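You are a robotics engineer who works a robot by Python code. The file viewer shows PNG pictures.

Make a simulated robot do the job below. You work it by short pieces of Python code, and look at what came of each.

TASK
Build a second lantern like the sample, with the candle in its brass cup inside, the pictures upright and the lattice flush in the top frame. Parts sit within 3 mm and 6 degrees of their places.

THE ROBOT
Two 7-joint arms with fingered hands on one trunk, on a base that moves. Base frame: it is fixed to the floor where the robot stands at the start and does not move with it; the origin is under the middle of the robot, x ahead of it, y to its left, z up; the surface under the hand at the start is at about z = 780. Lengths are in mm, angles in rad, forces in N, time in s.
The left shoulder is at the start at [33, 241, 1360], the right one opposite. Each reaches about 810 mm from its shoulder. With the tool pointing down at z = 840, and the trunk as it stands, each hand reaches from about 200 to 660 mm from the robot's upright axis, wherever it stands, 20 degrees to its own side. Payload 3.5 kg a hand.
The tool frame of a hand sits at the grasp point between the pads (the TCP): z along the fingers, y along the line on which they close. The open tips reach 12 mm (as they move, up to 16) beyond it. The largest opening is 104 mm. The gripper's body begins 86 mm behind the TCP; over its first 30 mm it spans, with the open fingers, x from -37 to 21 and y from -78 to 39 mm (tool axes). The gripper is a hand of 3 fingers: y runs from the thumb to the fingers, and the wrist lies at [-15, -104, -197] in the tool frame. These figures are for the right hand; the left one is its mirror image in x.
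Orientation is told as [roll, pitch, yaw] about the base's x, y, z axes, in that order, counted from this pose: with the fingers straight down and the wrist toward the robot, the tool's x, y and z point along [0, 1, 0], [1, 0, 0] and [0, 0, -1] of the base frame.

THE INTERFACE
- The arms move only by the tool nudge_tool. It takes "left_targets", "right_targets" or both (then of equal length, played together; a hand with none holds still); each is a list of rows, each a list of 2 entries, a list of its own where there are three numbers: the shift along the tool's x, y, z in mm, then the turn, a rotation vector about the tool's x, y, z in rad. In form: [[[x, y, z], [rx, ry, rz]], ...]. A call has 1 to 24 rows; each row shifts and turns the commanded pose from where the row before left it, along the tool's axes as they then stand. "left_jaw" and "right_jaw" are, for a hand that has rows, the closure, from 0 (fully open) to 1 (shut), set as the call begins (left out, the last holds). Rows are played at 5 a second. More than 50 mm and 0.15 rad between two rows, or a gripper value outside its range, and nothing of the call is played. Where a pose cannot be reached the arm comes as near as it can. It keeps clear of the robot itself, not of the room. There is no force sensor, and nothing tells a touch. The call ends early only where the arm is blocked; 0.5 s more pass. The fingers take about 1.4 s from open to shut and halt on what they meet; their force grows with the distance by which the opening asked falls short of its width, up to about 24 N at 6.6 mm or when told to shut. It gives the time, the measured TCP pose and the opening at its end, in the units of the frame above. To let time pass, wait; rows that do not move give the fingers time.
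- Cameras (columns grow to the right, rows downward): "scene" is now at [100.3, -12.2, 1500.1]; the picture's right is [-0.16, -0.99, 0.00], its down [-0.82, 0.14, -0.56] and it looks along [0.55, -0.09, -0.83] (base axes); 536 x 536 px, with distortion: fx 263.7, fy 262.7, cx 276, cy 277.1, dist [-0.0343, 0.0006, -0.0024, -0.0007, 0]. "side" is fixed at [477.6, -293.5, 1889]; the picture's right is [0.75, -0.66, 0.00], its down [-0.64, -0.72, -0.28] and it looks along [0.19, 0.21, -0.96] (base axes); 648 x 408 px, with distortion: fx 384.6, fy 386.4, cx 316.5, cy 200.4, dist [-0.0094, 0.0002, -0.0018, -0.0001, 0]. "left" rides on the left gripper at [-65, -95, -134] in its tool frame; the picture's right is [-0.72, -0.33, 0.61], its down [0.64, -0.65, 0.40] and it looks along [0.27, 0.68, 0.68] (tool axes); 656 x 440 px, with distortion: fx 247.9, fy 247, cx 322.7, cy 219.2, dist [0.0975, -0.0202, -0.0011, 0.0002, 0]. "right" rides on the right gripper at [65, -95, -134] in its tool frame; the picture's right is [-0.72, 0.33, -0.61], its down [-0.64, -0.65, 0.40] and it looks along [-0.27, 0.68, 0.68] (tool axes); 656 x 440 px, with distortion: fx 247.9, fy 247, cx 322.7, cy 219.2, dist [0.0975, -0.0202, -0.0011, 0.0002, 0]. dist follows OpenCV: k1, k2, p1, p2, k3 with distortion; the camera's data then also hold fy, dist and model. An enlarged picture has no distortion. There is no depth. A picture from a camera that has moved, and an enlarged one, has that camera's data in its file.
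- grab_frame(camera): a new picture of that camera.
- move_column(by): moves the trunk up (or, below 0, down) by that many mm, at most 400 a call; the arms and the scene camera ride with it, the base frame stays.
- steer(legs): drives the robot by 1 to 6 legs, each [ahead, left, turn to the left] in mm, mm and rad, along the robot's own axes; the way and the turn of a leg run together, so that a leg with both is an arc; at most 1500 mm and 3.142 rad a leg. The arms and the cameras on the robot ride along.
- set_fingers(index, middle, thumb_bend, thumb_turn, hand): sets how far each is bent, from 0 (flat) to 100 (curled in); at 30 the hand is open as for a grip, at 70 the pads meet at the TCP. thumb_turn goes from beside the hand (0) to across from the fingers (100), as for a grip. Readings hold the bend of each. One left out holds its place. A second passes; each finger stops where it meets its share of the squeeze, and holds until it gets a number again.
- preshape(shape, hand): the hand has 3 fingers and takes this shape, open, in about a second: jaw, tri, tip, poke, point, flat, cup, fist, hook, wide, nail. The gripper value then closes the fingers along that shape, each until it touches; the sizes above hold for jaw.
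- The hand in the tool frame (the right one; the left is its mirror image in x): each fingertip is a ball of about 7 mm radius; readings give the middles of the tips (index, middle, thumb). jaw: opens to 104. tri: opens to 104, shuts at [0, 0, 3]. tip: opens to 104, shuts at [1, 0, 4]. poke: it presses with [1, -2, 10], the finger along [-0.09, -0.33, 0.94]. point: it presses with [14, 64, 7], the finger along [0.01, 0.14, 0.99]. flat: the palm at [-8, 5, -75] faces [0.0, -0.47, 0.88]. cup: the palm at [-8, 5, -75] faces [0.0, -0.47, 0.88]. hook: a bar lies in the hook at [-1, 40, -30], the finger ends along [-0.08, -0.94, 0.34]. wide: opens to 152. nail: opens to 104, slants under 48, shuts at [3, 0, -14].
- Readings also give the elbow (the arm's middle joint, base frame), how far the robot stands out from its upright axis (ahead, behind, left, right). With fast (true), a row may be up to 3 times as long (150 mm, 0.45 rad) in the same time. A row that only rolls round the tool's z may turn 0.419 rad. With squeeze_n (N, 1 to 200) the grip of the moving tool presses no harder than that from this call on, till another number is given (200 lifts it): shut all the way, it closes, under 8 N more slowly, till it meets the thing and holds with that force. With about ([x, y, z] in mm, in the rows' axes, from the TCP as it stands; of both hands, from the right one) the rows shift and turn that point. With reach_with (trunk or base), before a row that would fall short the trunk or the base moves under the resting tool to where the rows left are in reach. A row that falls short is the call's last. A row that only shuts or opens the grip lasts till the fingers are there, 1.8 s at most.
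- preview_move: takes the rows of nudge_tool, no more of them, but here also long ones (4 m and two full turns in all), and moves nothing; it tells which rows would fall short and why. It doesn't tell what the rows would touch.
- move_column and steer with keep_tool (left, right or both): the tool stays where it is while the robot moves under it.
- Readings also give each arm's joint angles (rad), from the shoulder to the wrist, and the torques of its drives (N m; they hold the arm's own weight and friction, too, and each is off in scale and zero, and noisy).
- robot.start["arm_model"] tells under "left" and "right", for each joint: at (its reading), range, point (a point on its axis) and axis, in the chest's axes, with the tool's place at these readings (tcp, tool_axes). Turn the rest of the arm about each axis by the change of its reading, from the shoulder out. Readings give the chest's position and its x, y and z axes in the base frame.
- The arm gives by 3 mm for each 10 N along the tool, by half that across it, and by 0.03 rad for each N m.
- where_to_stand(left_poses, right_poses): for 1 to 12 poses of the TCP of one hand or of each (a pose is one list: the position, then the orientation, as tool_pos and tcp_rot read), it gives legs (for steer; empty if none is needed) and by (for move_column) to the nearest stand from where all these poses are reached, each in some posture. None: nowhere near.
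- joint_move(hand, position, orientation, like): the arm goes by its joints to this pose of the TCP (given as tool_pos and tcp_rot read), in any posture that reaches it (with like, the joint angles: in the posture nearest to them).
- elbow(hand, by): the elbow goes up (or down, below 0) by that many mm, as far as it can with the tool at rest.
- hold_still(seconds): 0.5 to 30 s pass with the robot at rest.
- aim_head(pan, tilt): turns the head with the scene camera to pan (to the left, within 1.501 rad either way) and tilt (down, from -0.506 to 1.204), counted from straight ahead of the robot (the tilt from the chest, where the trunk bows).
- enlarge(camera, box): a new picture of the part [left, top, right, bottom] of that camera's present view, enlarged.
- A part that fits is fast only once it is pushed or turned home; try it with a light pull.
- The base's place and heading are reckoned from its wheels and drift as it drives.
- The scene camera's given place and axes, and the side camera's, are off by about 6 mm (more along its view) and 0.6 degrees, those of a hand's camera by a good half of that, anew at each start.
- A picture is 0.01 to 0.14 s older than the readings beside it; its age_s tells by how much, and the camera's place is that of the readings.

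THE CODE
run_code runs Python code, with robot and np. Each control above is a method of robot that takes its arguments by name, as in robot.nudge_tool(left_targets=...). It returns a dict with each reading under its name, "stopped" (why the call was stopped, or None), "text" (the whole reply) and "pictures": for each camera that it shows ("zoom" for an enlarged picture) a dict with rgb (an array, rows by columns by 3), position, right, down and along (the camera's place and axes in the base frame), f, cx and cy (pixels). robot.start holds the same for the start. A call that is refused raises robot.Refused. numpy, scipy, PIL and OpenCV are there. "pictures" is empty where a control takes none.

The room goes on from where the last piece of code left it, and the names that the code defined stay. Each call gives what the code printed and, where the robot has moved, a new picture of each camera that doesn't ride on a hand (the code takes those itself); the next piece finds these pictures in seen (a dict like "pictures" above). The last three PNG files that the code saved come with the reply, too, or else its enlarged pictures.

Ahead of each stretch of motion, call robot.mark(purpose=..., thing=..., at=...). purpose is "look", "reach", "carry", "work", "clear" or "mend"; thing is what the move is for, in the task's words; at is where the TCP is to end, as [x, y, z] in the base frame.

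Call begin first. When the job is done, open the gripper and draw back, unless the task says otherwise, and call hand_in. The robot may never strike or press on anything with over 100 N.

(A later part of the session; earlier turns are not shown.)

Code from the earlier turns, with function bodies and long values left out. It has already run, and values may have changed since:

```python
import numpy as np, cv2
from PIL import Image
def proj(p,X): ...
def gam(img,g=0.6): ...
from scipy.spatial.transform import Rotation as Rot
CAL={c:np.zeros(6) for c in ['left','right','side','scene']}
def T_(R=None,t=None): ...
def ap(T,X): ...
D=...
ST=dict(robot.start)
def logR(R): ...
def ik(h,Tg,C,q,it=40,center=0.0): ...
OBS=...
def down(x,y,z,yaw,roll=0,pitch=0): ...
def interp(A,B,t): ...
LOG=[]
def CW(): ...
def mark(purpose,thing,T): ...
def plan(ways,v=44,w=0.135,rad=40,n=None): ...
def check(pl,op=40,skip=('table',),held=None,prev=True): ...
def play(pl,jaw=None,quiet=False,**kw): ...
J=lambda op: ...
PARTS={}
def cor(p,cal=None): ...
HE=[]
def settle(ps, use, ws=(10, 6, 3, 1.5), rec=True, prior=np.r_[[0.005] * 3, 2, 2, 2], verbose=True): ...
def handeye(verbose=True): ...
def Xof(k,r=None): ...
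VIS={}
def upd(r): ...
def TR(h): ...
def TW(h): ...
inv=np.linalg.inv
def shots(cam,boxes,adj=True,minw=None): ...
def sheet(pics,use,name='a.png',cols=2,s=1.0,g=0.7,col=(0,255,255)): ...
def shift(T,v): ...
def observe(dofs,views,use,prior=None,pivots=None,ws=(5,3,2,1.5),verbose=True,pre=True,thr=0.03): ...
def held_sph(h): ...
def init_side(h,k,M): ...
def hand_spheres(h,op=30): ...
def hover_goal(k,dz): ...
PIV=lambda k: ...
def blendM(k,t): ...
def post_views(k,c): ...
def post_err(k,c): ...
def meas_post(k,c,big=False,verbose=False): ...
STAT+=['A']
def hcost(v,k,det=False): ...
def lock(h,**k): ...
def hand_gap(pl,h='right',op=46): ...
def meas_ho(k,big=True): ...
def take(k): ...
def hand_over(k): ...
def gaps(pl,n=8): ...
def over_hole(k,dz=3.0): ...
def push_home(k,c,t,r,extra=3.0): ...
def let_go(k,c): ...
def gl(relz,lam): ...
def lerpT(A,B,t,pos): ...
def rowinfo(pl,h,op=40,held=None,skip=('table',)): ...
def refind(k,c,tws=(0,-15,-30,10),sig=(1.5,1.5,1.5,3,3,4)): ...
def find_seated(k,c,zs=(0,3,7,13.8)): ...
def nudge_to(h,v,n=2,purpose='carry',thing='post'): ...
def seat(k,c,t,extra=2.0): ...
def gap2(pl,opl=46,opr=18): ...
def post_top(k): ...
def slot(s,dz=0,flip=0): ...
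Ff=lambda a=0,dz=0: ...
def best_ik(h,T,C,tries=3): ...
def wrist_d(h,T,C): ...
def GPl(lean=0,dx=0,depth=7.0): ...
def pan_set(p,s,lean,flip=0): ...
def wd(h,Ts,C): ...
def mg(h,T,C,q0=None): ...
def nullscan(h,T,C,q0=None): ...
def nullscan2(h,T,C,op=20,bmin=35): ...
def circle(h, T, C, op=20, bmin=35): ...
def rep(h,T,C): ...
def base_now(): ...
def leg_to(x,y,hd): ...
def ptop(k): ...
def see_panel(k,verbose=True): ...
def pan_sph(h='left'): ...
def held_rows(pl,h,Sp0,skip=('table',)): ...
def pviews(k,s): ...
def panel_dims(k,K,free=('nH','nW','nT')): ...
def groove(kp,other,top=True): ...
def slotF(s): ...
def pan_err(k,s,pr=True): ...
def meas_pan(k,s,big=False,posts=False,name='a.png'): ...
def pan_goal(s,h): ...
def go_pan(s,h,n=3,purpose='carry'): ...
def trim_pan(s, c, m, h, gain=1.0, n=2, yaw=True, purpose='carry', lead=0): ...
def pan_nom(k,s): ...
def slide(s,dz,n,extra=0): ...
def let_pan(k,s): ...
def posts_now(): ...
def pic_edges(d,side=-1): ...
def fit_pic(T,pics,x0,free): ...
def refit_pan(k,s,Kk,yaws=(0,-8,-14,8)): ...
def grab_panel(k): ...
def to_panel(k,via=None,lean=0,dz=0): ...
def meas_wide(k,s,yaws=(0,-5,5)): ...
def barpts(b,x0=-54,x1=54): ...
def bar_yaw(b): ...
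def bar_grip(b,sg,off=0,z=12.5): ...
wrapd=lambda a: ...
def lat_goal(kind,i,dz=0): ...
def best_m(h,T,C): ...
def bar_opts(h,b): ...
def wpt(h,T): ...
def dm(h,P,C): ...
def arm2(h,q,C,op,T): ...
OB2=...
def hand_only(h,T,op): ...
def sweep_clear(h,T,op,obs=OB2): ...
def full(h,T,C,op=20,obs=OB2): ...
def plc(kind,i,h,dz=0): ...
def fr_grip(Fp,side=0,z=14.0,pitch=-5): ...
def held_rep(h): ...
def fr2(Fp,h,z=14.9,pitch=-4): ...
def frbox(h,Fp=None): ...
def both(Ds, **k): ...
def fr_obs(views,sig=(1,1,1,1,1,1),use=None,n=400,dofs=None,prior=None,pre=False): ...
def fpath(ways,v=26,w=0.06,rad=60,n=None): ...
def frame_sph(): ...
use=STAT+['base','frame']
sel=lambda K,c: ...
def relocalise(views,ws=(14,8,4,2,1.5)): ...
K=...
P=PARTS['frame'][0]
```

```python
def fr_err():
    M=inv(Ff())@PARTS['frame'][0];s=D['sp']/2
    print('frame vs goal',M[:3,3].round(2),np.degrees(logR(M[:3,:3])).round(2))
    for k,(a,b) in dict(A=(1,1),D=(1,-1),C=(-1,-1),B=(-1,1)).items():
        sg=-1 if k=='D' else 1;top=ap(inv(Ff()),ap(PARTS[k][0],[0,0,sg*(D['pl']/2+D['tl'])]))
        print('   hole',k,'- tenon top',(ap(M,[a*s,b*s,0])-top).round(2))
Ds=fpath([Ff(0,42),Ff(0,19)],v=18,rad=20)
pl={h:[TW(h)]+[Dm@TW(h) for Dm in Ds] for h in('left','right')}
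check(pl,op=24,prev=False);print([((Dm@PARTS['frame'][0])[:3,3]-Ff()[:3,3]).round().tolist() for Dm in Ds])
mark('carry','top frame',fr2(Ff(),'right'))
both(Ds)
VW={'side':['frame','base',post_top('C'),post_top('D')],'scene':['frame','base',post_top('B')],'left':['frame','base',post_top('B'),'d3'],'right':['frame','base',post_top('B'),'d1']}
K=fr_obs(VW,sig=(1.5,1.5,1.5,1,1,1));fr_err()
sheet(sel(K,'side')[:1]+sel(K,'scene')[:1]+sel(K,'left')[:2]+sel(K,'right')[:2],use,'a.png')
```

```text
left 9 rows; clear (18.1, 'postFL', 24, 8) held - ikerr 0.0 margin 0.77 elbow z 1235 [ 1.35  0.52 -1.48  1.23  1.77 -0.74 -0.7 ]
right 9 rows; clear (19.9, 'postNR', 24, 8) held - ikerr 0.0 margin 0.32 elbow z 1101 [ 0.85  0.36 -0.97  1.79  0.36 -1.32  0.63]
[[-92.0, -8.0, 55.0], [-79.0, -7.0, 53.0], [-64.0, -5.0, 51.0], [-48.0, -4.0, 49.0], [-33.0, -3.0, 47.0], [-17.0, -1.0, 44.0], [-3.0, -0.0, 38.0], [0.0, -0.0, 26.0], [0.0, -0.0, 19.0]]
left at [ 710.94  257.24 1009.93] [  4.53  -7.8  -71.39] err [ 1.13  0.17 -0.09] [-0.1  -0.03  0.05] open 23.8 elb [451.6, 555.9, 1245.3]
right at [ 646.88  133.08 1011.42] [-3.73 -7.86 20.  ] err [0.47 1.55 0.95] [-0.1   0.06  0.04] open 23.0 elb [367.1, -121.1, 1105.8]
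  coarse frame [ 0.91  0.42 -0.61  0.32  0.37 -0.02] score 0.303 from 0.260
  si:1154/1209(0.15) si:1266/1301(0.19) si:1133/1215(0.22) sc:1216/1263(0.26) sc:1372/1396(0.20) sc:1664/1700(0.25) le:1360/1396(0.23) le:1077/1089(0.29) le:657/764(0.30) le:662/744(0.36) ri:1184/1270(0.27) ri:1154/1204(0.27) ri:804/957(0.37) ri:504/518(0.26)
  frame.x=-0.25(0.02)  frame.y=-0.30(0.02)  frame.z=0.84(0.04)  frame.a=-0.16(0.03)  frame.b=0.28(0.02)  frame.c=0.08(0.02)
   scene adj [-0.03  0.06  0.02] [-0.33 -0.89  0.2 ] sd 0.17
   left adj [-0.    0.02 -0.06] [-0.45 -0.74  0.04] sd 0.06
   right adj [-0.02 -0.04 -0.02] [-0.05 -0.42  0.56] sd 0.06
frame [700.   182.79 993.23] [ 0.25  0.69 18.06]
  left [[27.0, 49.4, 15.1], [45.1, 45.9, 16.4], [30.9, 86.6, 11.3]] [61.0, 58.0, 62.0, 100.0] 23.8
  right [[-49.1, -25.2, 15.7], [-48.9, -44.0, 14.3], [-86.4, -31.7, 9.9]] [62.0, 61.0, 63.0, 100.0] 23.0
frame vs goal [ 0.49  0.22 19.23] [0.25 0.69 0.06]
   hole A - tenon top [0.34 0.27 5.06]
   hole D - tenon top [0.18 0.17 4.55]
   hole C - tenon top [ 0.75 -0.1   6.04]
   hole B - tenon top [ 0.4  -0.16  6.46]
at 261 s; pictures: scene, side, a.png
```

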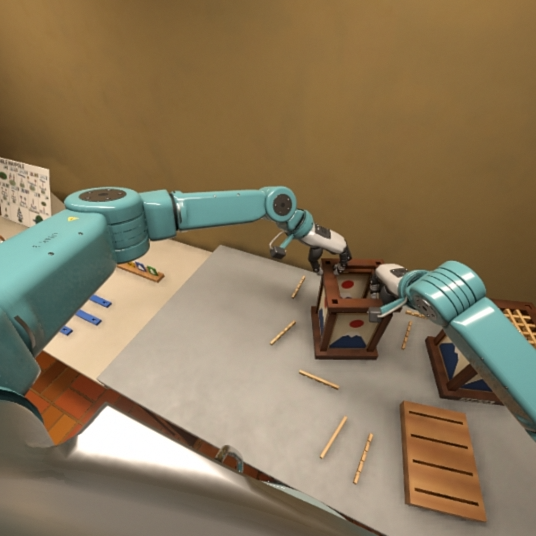

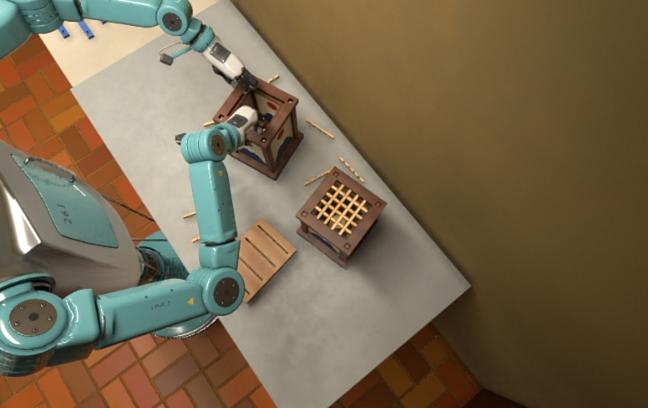

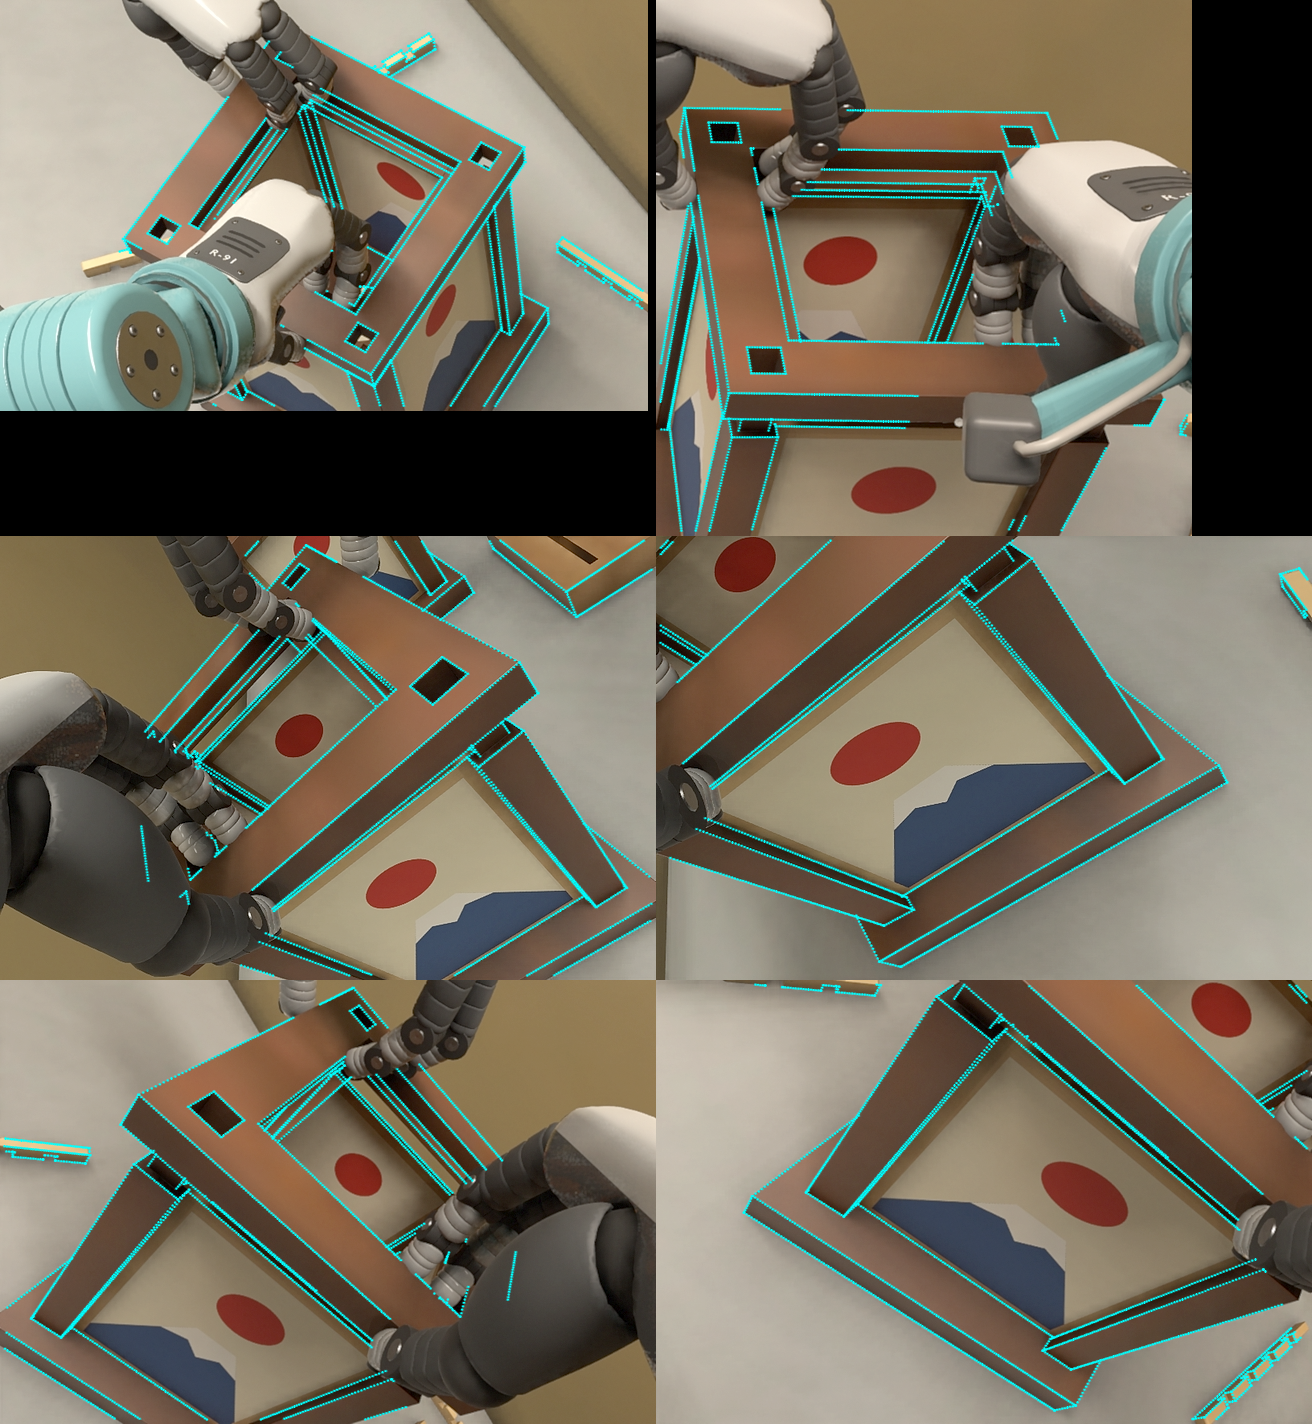

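```python
F0=PARTS['frame'][0];Ds=[F@inv(F0) for F in (Ff(0,17),Ff(0,14.5),Ff(0,12.5),Ff(0,10.5),Ff(0,8.5))]
both(Ds)
K=fr_obs(VW,sig=(1,1,2.5,1.5,1.5,0.7));fr_err()
sheet(sel(K,'side')[:1]+sel(K,'scene')[:1]+sel(K,'left')[:1]+sel(K,'right')[:1],use,'a.png')
```

```text
left at [708.84 257.06 998.73] [  5.28  -7.85 -71.5 ] err [-0.49  0.37 -0.85] [ 0.29 -0.07  0.06] open 23.8 elb [451.7, 552.1, 1241.6]
right at [645.98 132.39 997.22] [-3.67 -8.49 19.89] err [-0.34  0.74 -2.99] [ 0.35  0.13 -0.01] open 23.0 elb [360.4, -124.2, 1100.8]
  coarse frame [-0.31  1.12 -0.87  0.22 -0.11 -0.38] score 0.288 from 0.210
  si:1140/1171(0.16) si:1297/1334(0.18) si:1106/1130(0.19) sc:1067/1149(0.24) sc:1318/1341(0.20) sc:1564/1639(0.23) le:1141/1283(0.34) le:841/982(0.38) le:470/716(0.25) le:380/704(0.48) ri:1061/1163(0.25) ri:997/1027(0.17) ri:699/826(0.34) ri:504/518(0.26)
  frame.x=0.51(0.03)  frame.y=-0.82(0.03)  frame.z=0.02(0.06)  frame.a=0.30(0.03)  frame.b=0.10(0.03)  frame.c=0.29(0.02)
   scene adj [-0.02  0.04  0.03] [-0.07 -1.12 -0.41] sd 0.25
   left adj [-0.17 -0.06  0.03] [-0.85 -1.2  -0.3 ] sd 0.10
   right adj [-0.07  0.05  0.  ] [0.58 0.57 0.31] sd 0.08
frame [699.47 182.64 981.65] [ 0.54 -0.11 17.91]
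  left [[26.4, 49.6, 15.6], [44.4, 46.2, 16.8], [30.1, 86.8, 11.6]] [61.0, 58.0, 62.0, 100.0] 23.8
  right [[-49.0, -25.1, 15.6], [-48.7, -43.9, 14.2], [-86.4, -31.7, 9.9]] [62.0, 61.0, 63.0, 100.0] 23.0
frame vs goal [-0.06  0.24  7.65] [ 0.54 -0.11 -0.09]
   hole A - tenon top [-0.04  0.12 -5.3 ]
   hole D - tenon top [-0.54  0.03 -6.45]
   hole C - tenon top [ 0.03  0.1  -6.75]
   hole B - tenon top [ 0.01  0.04 -5.7 ]
at 263 s; pictures: scene, side, a.png
```

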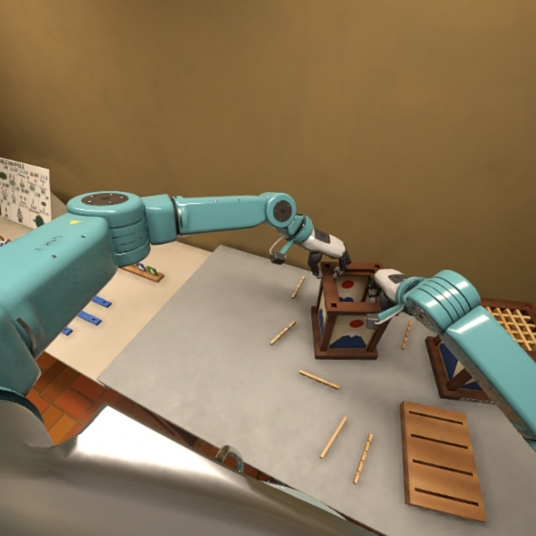

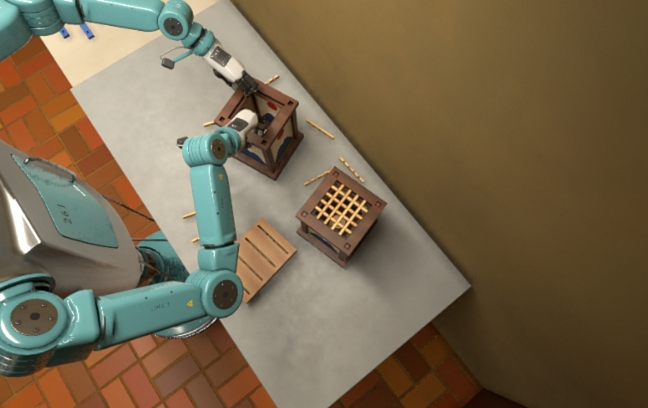

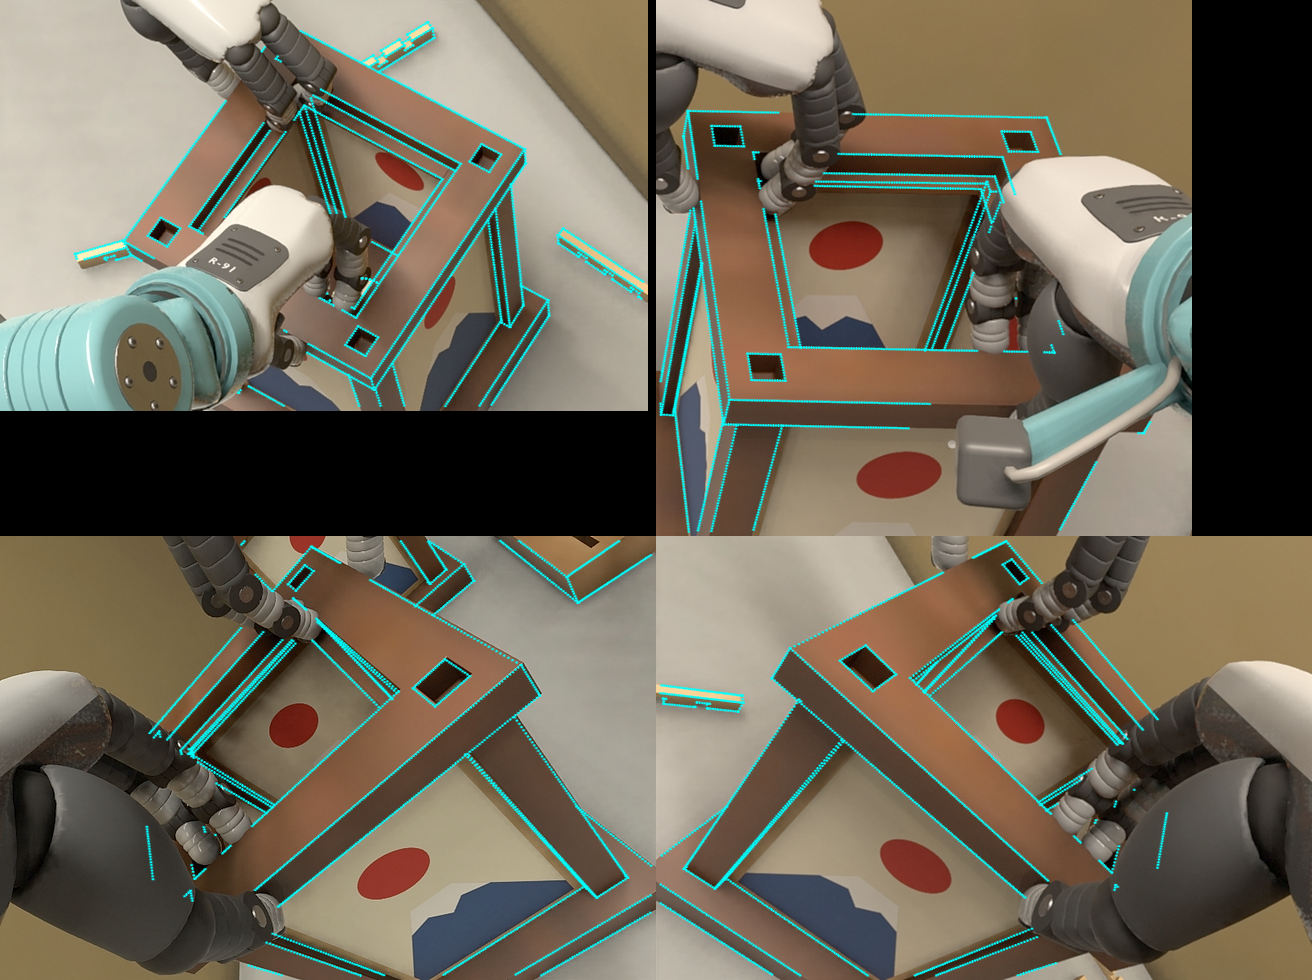

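```python
F0=PARTS['frame'][0];Ds=[F@inv(F0) for F in (Ff(0,5),Ff(0,2.5),Ff(0,0),Ff(0,-2),Ff(0,-3.5))]
mark('work','top frame',fr2(Ff(),'right'))
both(Ds);PARTS['frame'][0]=Ff(0,0.3)
K=fr_obs(VW,sig=(0.7,0.7,1.5,1,1,0.5),pre=True);fr_err()
sheet(sel(K,'side')[:1]+sel(K,'scene')[:1]+sel(K,'left')[:1]+sel(K,'right')[:1],use,'a.png')
```

```text
left at [710.45 257.24 987.13] [  5.28  -8.37 -71.44] err [ 1.91  0.59 -0.81] [-0.   -0.09 -0.16] open 23.5 elb [451.0, 550.9, 1231.8]
right at [647.48 131.58 989.52] [-4.3  -8.6  19.94] err [ 1.08 -0.21  1.37] [ 0.11 -0.28 -0.15] open 23.0 elb [353.7, -126.4, 1098.7]
  coarse frame [-0.33  0.19 -0.12 -0.1  -0.01 -0.04] score 0.307 from 0.295
  si:1147/1173(0.17) si:1327/1354(0.20) si:1086/1111(0.22) sc:1061/1107(0.26) sc:1324/1341(0.19) sc:1557/1593(0.24) le:1168/1221(0.21) le:974/990(0.23) le:735/759(0.32) le:665/701(0.33) ri:1041/1115(0.25) ri:1028/1058(0.17) ri:696/825(0.30) ri:500/513(0.25)
  frame.x=0.13(0.02)  frame.y=0.09(0.03)  frame.z=-0.02(0.06)  frame.a=0.15(0.03)  frame.b=0.04(0.03)  frame.c=-0.03(0.02)
   scene adj [0.01 0.04 0.04] [-0.   -0.73 -0.56] sd 0.25
   left adj [-0.15 -0.01 -0.04] [-0.16 -0.19 -0.34] sd 0.09
   right adj [ 0.03  0.03 -0.01] [ 1.33  0.3  -0.38] sd 0.08
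frame [699.36 182.6  974.16] [ 0.05 -0.01 17.94]
  left [[27.5, 49.7, 12.8], [45.5, 46.2, 14.1], [31.2, 86.8, 8.9]] [61.0, 58.0, 62.0, 100.0] 23.5
  right [[-49.0, -25.2, 14.8], [-48.8, -43.9, 13.4], [-86.4, -31.7, 8.9]] [62.0, 61.0, 63.0, 100.0] 23.0
frame vs goal [-0.17  0.24  0.16] [ 0.05 -0.01 -0.06]
   hole A - tenon top [ -0.19   0.15 -13.45]
   hole D - tenon top [ -0.61   0.06 -13.5 ]
   hole C - tenon top [ -0.05   0.06 -13.59]
   hole B - tenon top [ -0.13  -0.   -13.63]
at 264 s; pictures: scene, side, a.png
```

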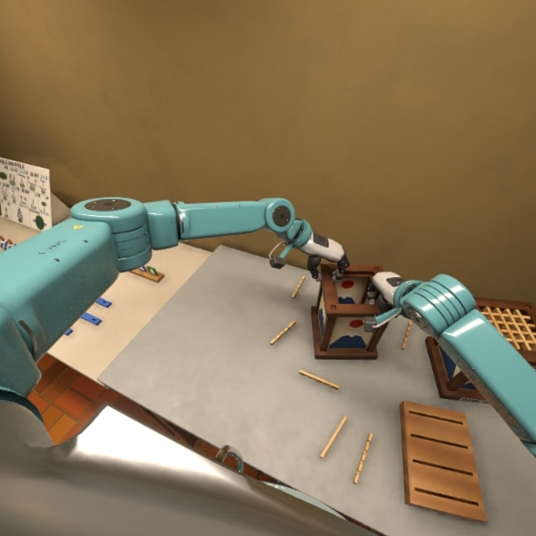

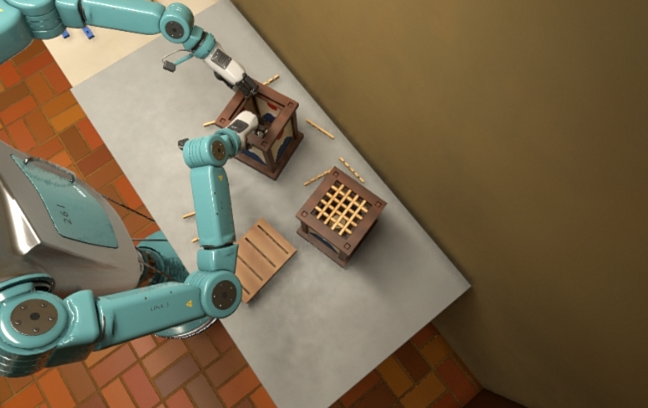

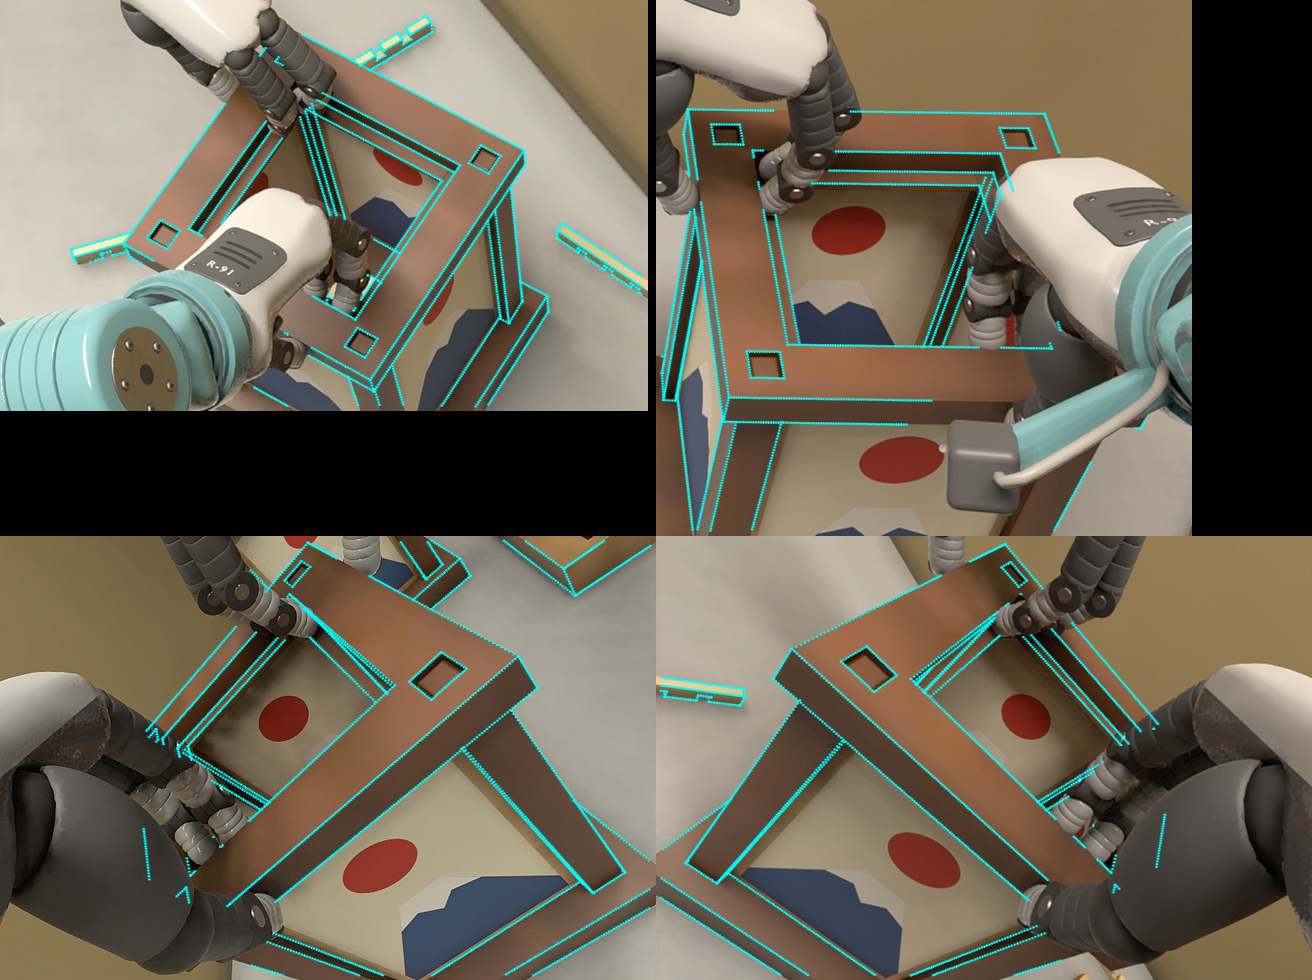

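```python
def toolgrid(p,h,x0,name=None,s=2,g=0.55,ys=range(-50,61,10),zs=range(-50,21,10)):
    q=cor(p);im=cv2.resize(gam(p['rgb'],g),None,fx=s,fy=s,interpolation=cv2.INTER_CUBIC);T=TW(h)
    for y in ys:
        for z in zs:
            u=proj(q,ap(T,[[x0,y,z]]))[0]*s
            if 0<u[0]<im.shape[1] and 0<u[1]<im.shape[0]:
                cv2.circle(im,(int(u[0]),int(u[1])),2,(0,255,255),-1);cv2.putText(im,'%d,%d'%(y,z),(int(u[0])+3,int(u[1])-3),0,0.35,(255,255,0),1)
    for t in ST[h+'_fingertips']:
        u=proj(q,ap(T,[t]))[0]*s;cv2.circle(im,(int(u[0]),int(u[1])),4,(255,0,0),-1)
    if name: Image.fromarray(im).save(name)
    return im
bx=lambda h:ap(TW(h),[[0,-45,-45],[0,55,-45],[0,55,14],[0,-45,14]])
p1=shots('left',[bx('right')],adj=False)[0];p2=shots('right',[bx('left')],adj=False)[0]
toolgrid(p1,'right',13,'a.png');toolgrid(p2,'left',-13,'b.png');print(ST['right_fingertips'],ST['left_fingertips'])
```

```text
[[6.3, 17.0, 4.1], [-12.3, 16.4, 6.8], [1.1, -21.0, 4.7]] [[-5.7, 17.7, 4.0], [12.3, 21.5, 4.9], [-1.4, -19.6, 2.9]]
at 264 s; pictures: a.png, b.png
```

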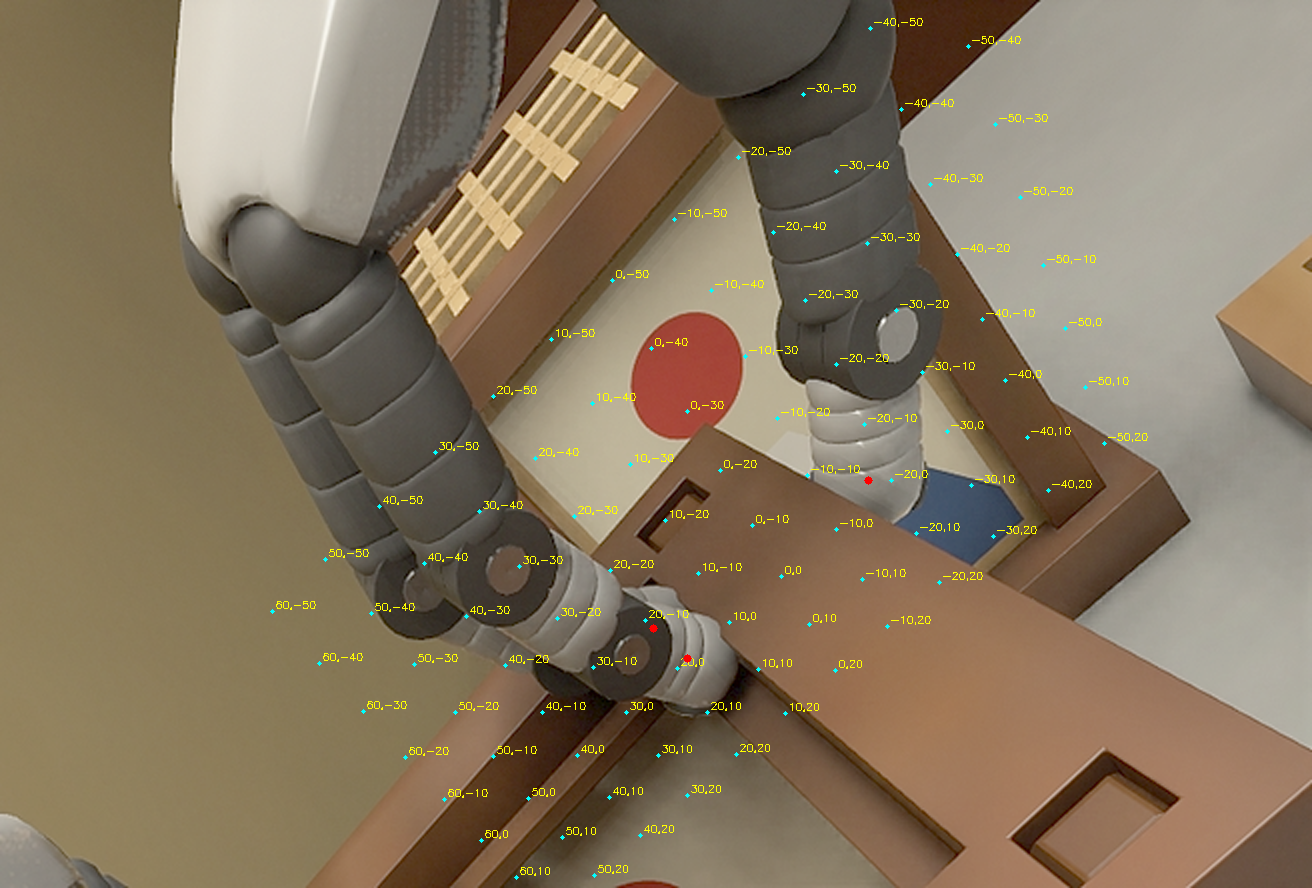

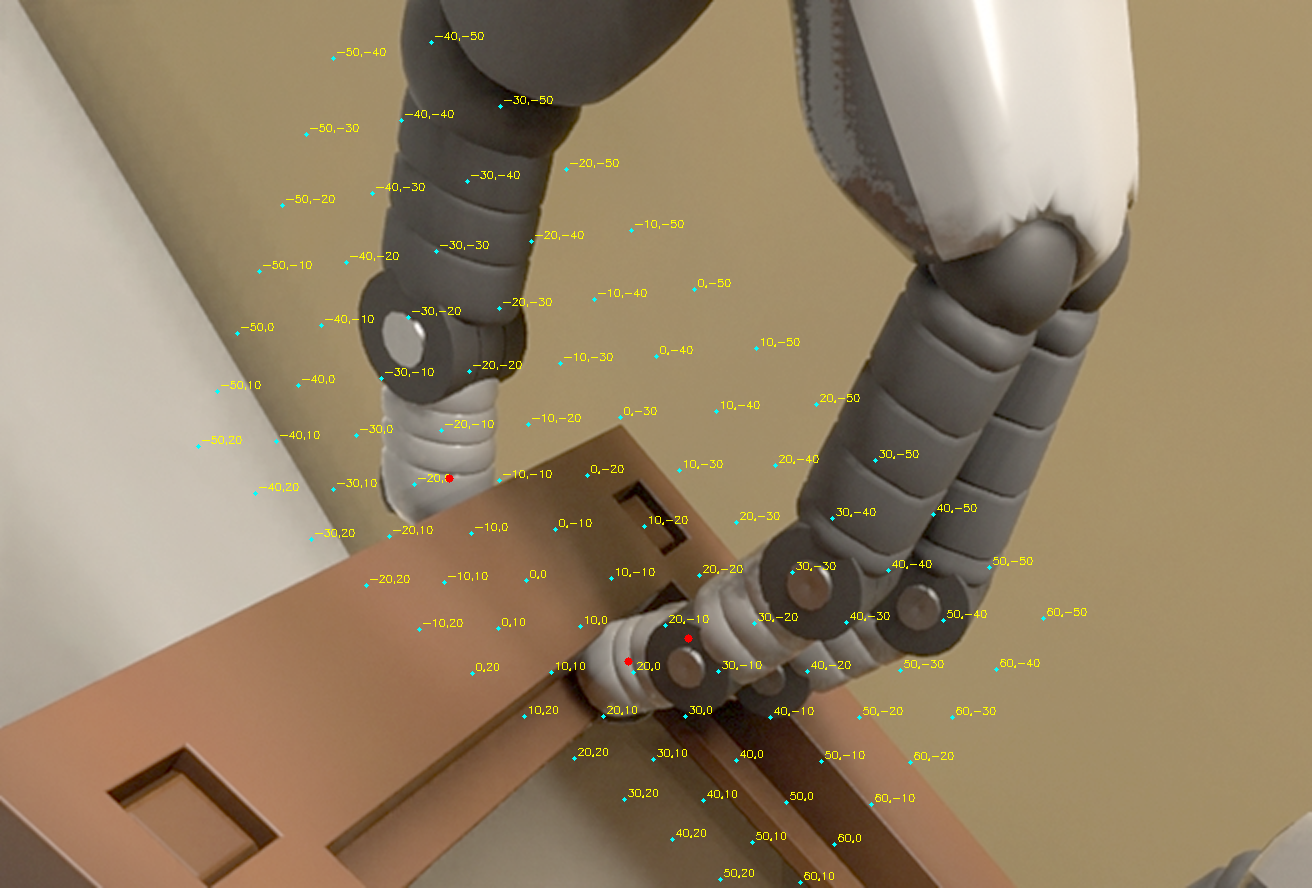

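```python
STAT.append('frame');OBS['top']=OB2['top'];use=STAT+['base']
for k in('sbody','sbase'): OBS[k]=OB2[k]
OBS['sample']=OB2['sample']
def arms_gap(pl,opl=20,opr=36):
    C=CW();q={h:np.array(ST[h+'_joint angles']) for h in('left','right')};n=len(next(iter(pl.values())));g=[]
    for i in range(n):
        S_={}
        for h,op in(('left',opl),('right',opr)):
            T=pl[h][i] if h in pl else TW(h);q[h],e=ik(h,T,C,q[h],it=14,center=0.03 if h in pl else 0);S_[h]=arm2(h,q[h],C,op,T)
        A,B=S_['left'],S_['right'];g.append(round((np.linalg.norm(A[:,None,:3]-B[None,:,:3],axis=2)-A[:,None,3]-B[None,:,3]).min()))
    print('arm gaps',g)
def bgrip(b,sg,off=0,z=13.3,pitch=-2,lean=0,mis=0):
    # lean: turn about the closing line (deg, about the bar's y axis); mis: yaw misalignment
    return PARTS[b][0]@T_(Rot.from_rotvec([0,np.radians(lean),0]).as_matrix(),[off,0,z-3.5])@T_(None,[0,0,3.5])@down(0,0,0,90*sg+mis,0,pitch)
Gb=bgrip('u2',-1);TL,TRr=TW('left'),TW('right')
Rpark=down(630,-25,1065,62)
pl=plan({'left':[shift(TL,[0,0,62]),T_(interp(TL,Gb,0.4)[:3,:3],[520,250,1050]),shift(Gb,[10,20,130]),shift(Gb,[0,0,40])],'right':[shift(TRr,[0,0,65]),Rpark]},rad={'left':50,'right':30})
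check(pl,op=36);arms_gap(pl,36,36);rowinfo(pl,'left',op=36)
print([T[:3,3].round().tolist() for T in pl['right'][:8]])
```

```text
left 14 rows; clear (10.2, 'top', 33, 0) held - ikerr 0.0 margin 0.46 elbow z 1129 [ 1.01  0.15 -1.82  1.52  1.15 -0.59 -0.31]
right 14 rows; clear (4.7, 'top', 33, 0) held - ikerr 0.0 margin 0.60 elbow z 1103 [ 1.01  0.73 -0.77  1.56  1.43 -1.34 -0.55]
every row is in reach
arm gaps [63, 63, 60, 53, 68, 99, 123, 130, 141, 158, 180, 202, 208, 215, 221]
0 [ 709.  257. 1008.] m 0.93 [ 1.38  0.52 -1.56  1.24  1.81 -0.68 -0.72] (10.2, 'top', 33) 
1 [ 699.  257. 1042.] m 0.97 [ 1.44  0.57 -1.55  1.34  1.79 -0.72 -0.63] (40.9, 'top', 33) 
2 [ 658.  255. 1051.] m 0.97 [ 1.47  0.65 -1.58  1.54  1.72 -0.71 -0.51] (53.4, 'top', 15) 
3 [ 615.  254. 1050.] m 0.79 [ 1.48  0.72 -1.61  1.72  1.64 -0.7  -0.41] (53.0, 'top', 15) 
4 [ 572.  252. 1050.] m 0.63 [ 1.48  0.77 -1.63  1.89  1.57 -0.7  -0.32] (55.0, 'top', 24) 
5 [ 530.  244. 1044.] m 0.50 [ 1.47  0.79 -1.65  2.01  1.48 -0.71 -0.23] (71.0, 'top', 24) 
6 [ 499.  222. 1026.] m 0.46 [ 1.43  0.73 -1.68  2.06  1.38 -0.7  -0.16] (93.6, 'top', 24) 
7 [ 477.  194. 1001.] m 0.48 [ 1.38  0.63 -1.7   2.03  1.31 -0.7  -0.13] (114.6, 'top', 33) 
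8 [455. 166. 977.] m 0.53 [ 1.33  0.52 -1.72  1.99  1.25 -0.7  -0.11] (132.3, 'top', 28) 
9 [433. 138. 953.] m 0.59 [ 1.27  0.41 -1.74  1.92  1.21 -0.71 -0.12] (144.2, 'top', 1) 
10 [414. 112. 924.] m 0.69 [ 1.21  0.31 -1.77  1.83  1.18 -0.7  -0.15] (134.8, 'rack', 24) 
11 [402.  95. 887.] m 0.63 [ 1.13  0.23 -1.8   1.71  1.16 -0.66 -0.2 ] (95.5, 'rack', 24) 
12 [398.  87. 851.] m 0.58 [ 1.06  0.18 -1.82  1.59  1.14 -0.61 -0.26] (66.5, 'rack', 24) 
13 [396.  83. 832.] m 0.56 [ 1.01  0.15 -1.82  1.52  1.15 -0.59 -0.31] (53.2, 'rack', 23) 
[[646.0, 132.0, 991.0], [646.0, 132.0, 1002.0], [646.0, 132.0, 1022.0], [646.0, 129.0, 1045.0], [644.0, 115.0, 1057.0], [643.0, 100.0, 1058.0], [641.0, 85.0, 1059.0], [640.0, 70.0, 1059.0]]
at 264 s; pictures: scene, side
```

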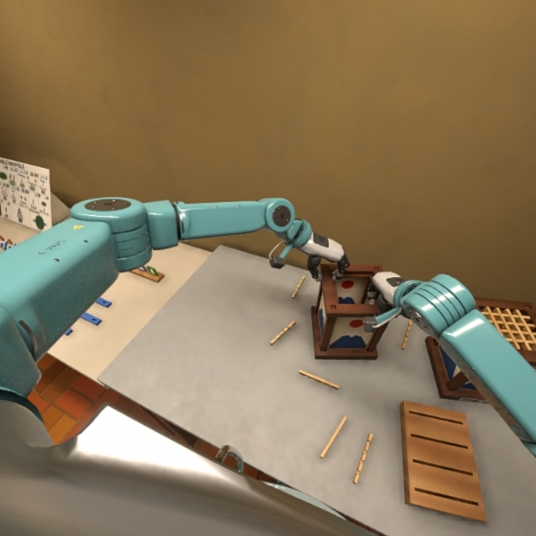

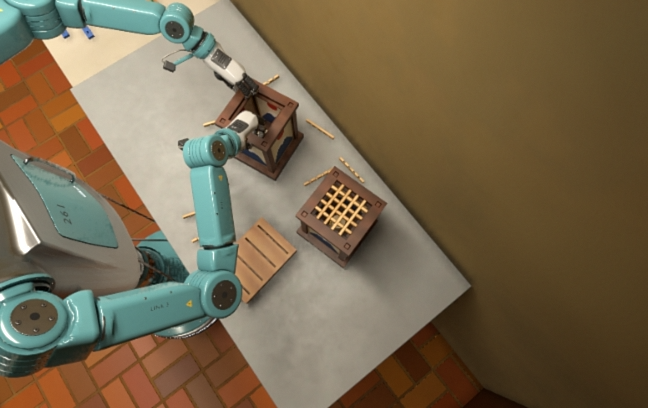

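```python
Rb=Ff()[:3,:3];TL,TRr=TW('left'),TW('right')
mark('clear','top frame',shift(TL,[0,0,60]))
play({'left':[TL,TL,TL,shift(TL,Rb@[-4,0,2])],'right':[TRr,TRr,TRr,shift(TRr,Rb@[0,4,2])]},jaw={'left':J(38),'right':J(38)})
print(ST['left_fingertips'],ST['right_fingertips'])
assert min(ST['left_opening'],ST['right_opening'])>33
TL,TRr=TW('left'),TW('right')
pl=plan({'left':[shift(TL,[0,0,62]),T_(interp(TL,Gb,0.4)[:3,:3],[520,250,1050]),shift(Gb,[10,20,130]),shift(Gb,[0,0,42])],'right':[shift(TRr,[0,0,65]),Rpark]},rad={'left':45,'right':30})
mark('reach','lattice bar',Gb)
play(pl)
upd(robot.preshape(shape='tip',hand='left'));print(ST['left_fingertips'],ST['left_opening'])
K=observe({'u2':'xyc','frame':'xyzabc'},{'left':['u2','rack','d4'],'side':['frame','u2'],'right':['frame','base','sample'],'scene':['frame','u2']},use,prior={'u2':0.5,'frame':0.5})
fr_err();print('TW',TW('left')[:3,3],'TR',TR('left')[:3,3],'goal',bgrip('u2',-1)[:3,3])
sheet(sel(K,'left')[:1]+sel(K,'side')[:1]+sel(K,'right')[:1]+sel(K,'scene')[:1],use,'a.png')
```

```text
left at [705.54 256.68 988.43] [  5.28  -8.25 -71.44] err [-0.06  0.71 -2.49] [ 0.03  0.09 -0.08] open 36.1 elb [450.6, 554.9, 1231.4]
right at [644.4  134.4  988.92] [-4.3  -8.43 20.06] err [-0.44 -1.34 -3.97] [-0.06  0.15  0.09] open 37.3 elb [359.1, -118.5, 1097.0]
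[[-6.2, 26.0, 4.6], [11.3, 25.7, 4.3], [-0.4, -26.6, 4.5]] [[6.2, 26.3, 4.9], [-10.9, 25.4, 3.3], [-0.1, -26.5, 3.4]]
left at [397.66  83.3  834.19] [   0.12   -2.18 -102.15] err [ 1.66  0.56 -0.05] [-0.2  -0.08  0.07] open 36.1 elb [437.0, 441.6, 1146.1]
right at [ 631.29  -24.41 1066.33] [-0.29 -0.35 62.17] err [1.29 0.59 1.33] [ 0.17 -0.42  0.17] open 37.3 elb [353.3, -228.3, 1178.3]
[[0.4, 57.0, 2.8], [9.1, -4.2, -45.1], [-0.4, -59.5, 1.7]] 97.8
  le:534/592(0.31) le:373/422(0.21) le:531/552(0.22) si:1528/1578(0.16) si:278/279(0.41) ri:1387/1407(0.18) ri:1358/1406(0.24) ri:1090/1143(0.20) sc:1571/1603(0.21) sc:589/597(0.12)
  u2.x=0.15(0.05)  u2.y=0.10(0.04)  u2.c=-0.01(0.05)  frame.x=0.16(0.04)  frame.y=0.09(0.05)  frame.z=-0.31(0.08)  frame.a=-0.09(0.03)  frame.b=-0.01(0.03)  frame.c=-0.02(0.02)
   left adj [0.02 0.03 0.02] [ 0.04 -0.34  1.33] sd 0.26
   right adj [ 0.    0.01 -0.01] [-0.7   0.28 -1.05] sd 0.11
   scene adj [ 0.04  0.09 -0.02] [-0.52 -0.06 -0.08] sd 0.38
frame vs goal [ 0.    0.27 -0.15] [-0.04  0.   -0.08]
   hole A - tenon top [  0.01   0.17 -13.87]
   hole D - tenon top [ -0.45   0.07 -13.73]
   hole C - tenon top [  0.11   0.11 -13.78]
   hole B - tenon top [  0.07   0.06 -14.02]
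TW [396.48  83.4  834.85] TR [397.76  83.4  834.49] goal [396.15  82.84 792.24]
at 270 s; pictures: scene, side, a.png
```

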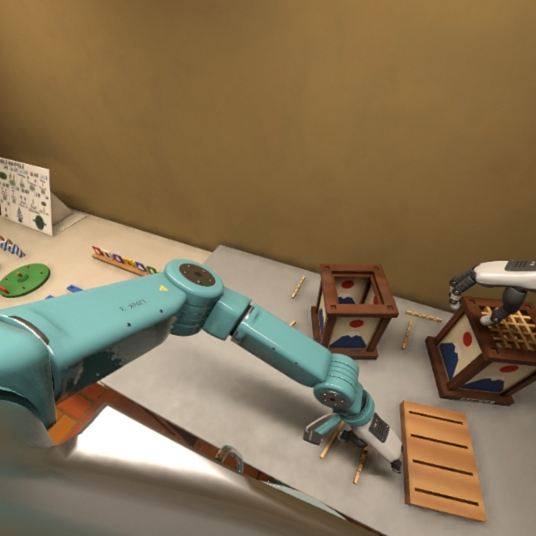

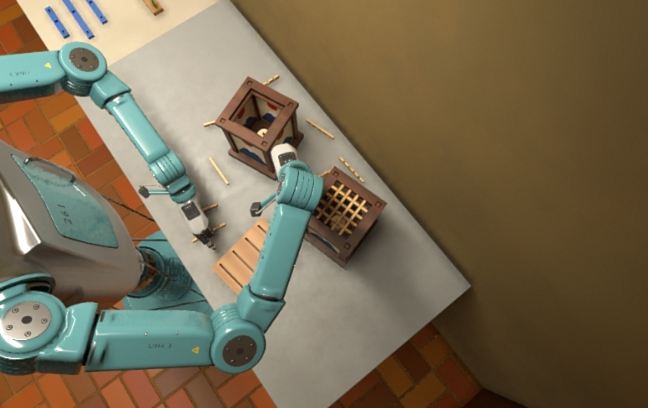

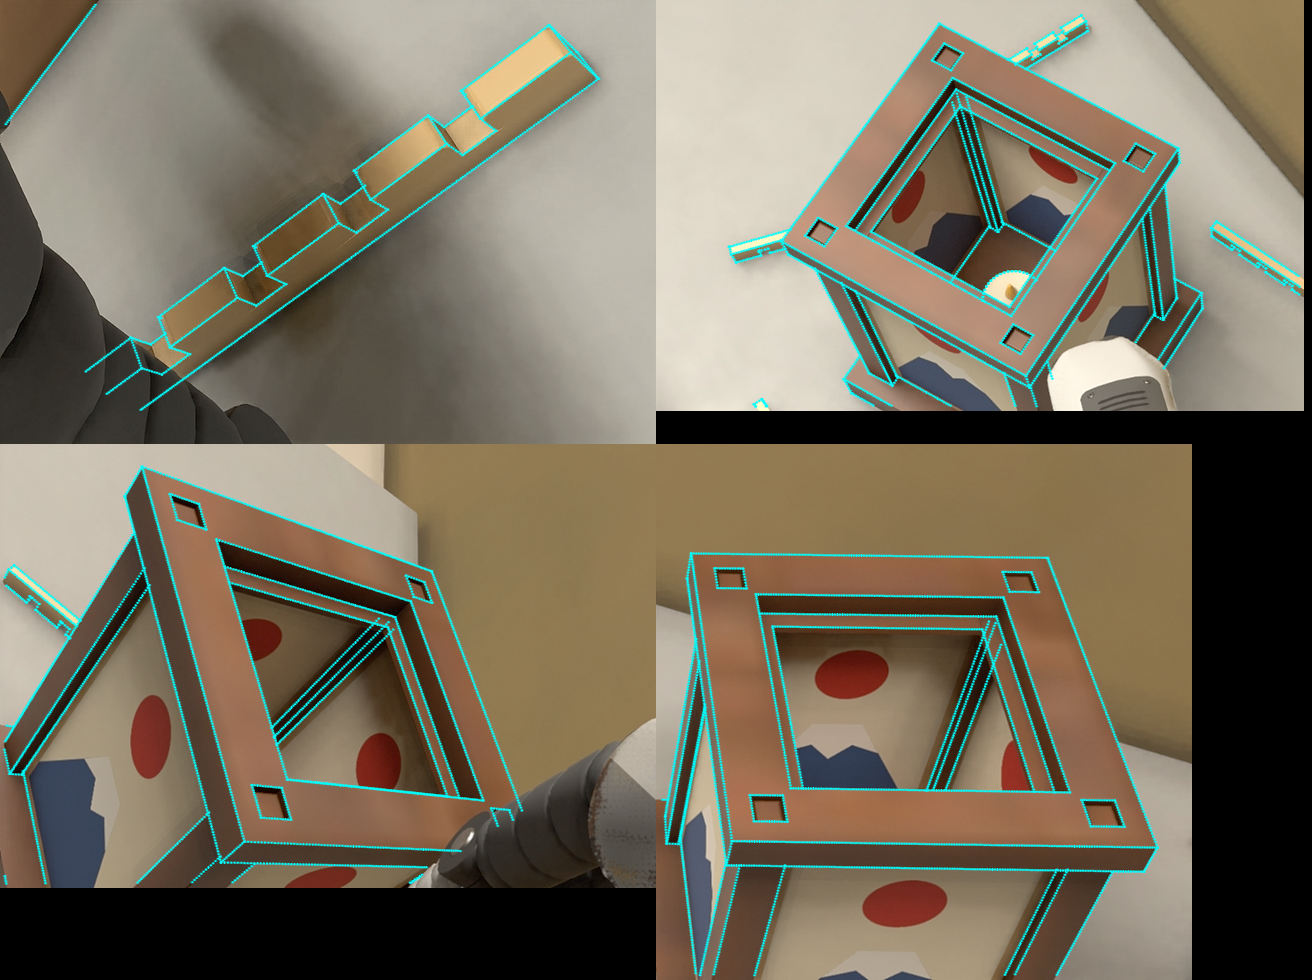

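```python
P=PARTS['u2'][0]
Z1=shots('left',[ap(P,[[-56,-3,0],[-25,3,12]]),ap(P,[[-15,-3,0],[15,3,12]]),ap(PARTS['d4'][0],[[-56,-3,0],[-25,3,12]])],adj=False,minw=70)+shots('scene',[Xof('u2')],adj=False,minw=50)
sheet(Z1,None,'a.png',g=0.8);print(PARTS['u2'][2])
```

```text
[(np.float64(-53.595708989601526), np.float64(53.595708989601526), np.float64(-2.981671399950433), np.float64(2.981671399950433), 0, np.float64(5.891177957205757)), (np.float64(-53.595708989601526), np.float64(-36.43071542821816), np.float64(-2.981671399950433), np.float64(2.981671399950433), 0, np.float64(11.782355914411514)), (np.float64(-29.765341347880785), np.float64(-14.36536316951851), np.float64(-2.981671399950433), np.float64(2.981671399950433), 0, np.float64(11.782355914411514)), (np.float64(-7.6999890891811384), np.float64(7.6999890891811384), np.float64(-2.981671399950433), np.float64(2.981671399950433), 0, np.float64(11.782355914411514)), (np.float64(14.36536316951851), np.float64(29.765341347880785), np.float64(-2.981671399950433), np.float64(2.981671399950433), 0, np.float64(11.782355914411514)), (np.float64(36.43071542821816), np.float64(53.595708989601526), np.float64(-2.981671399950433), np.float64(2.981671399950433), 0, np.float64(11.782355914411514))]
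at 270 s; pictures: a.png
```

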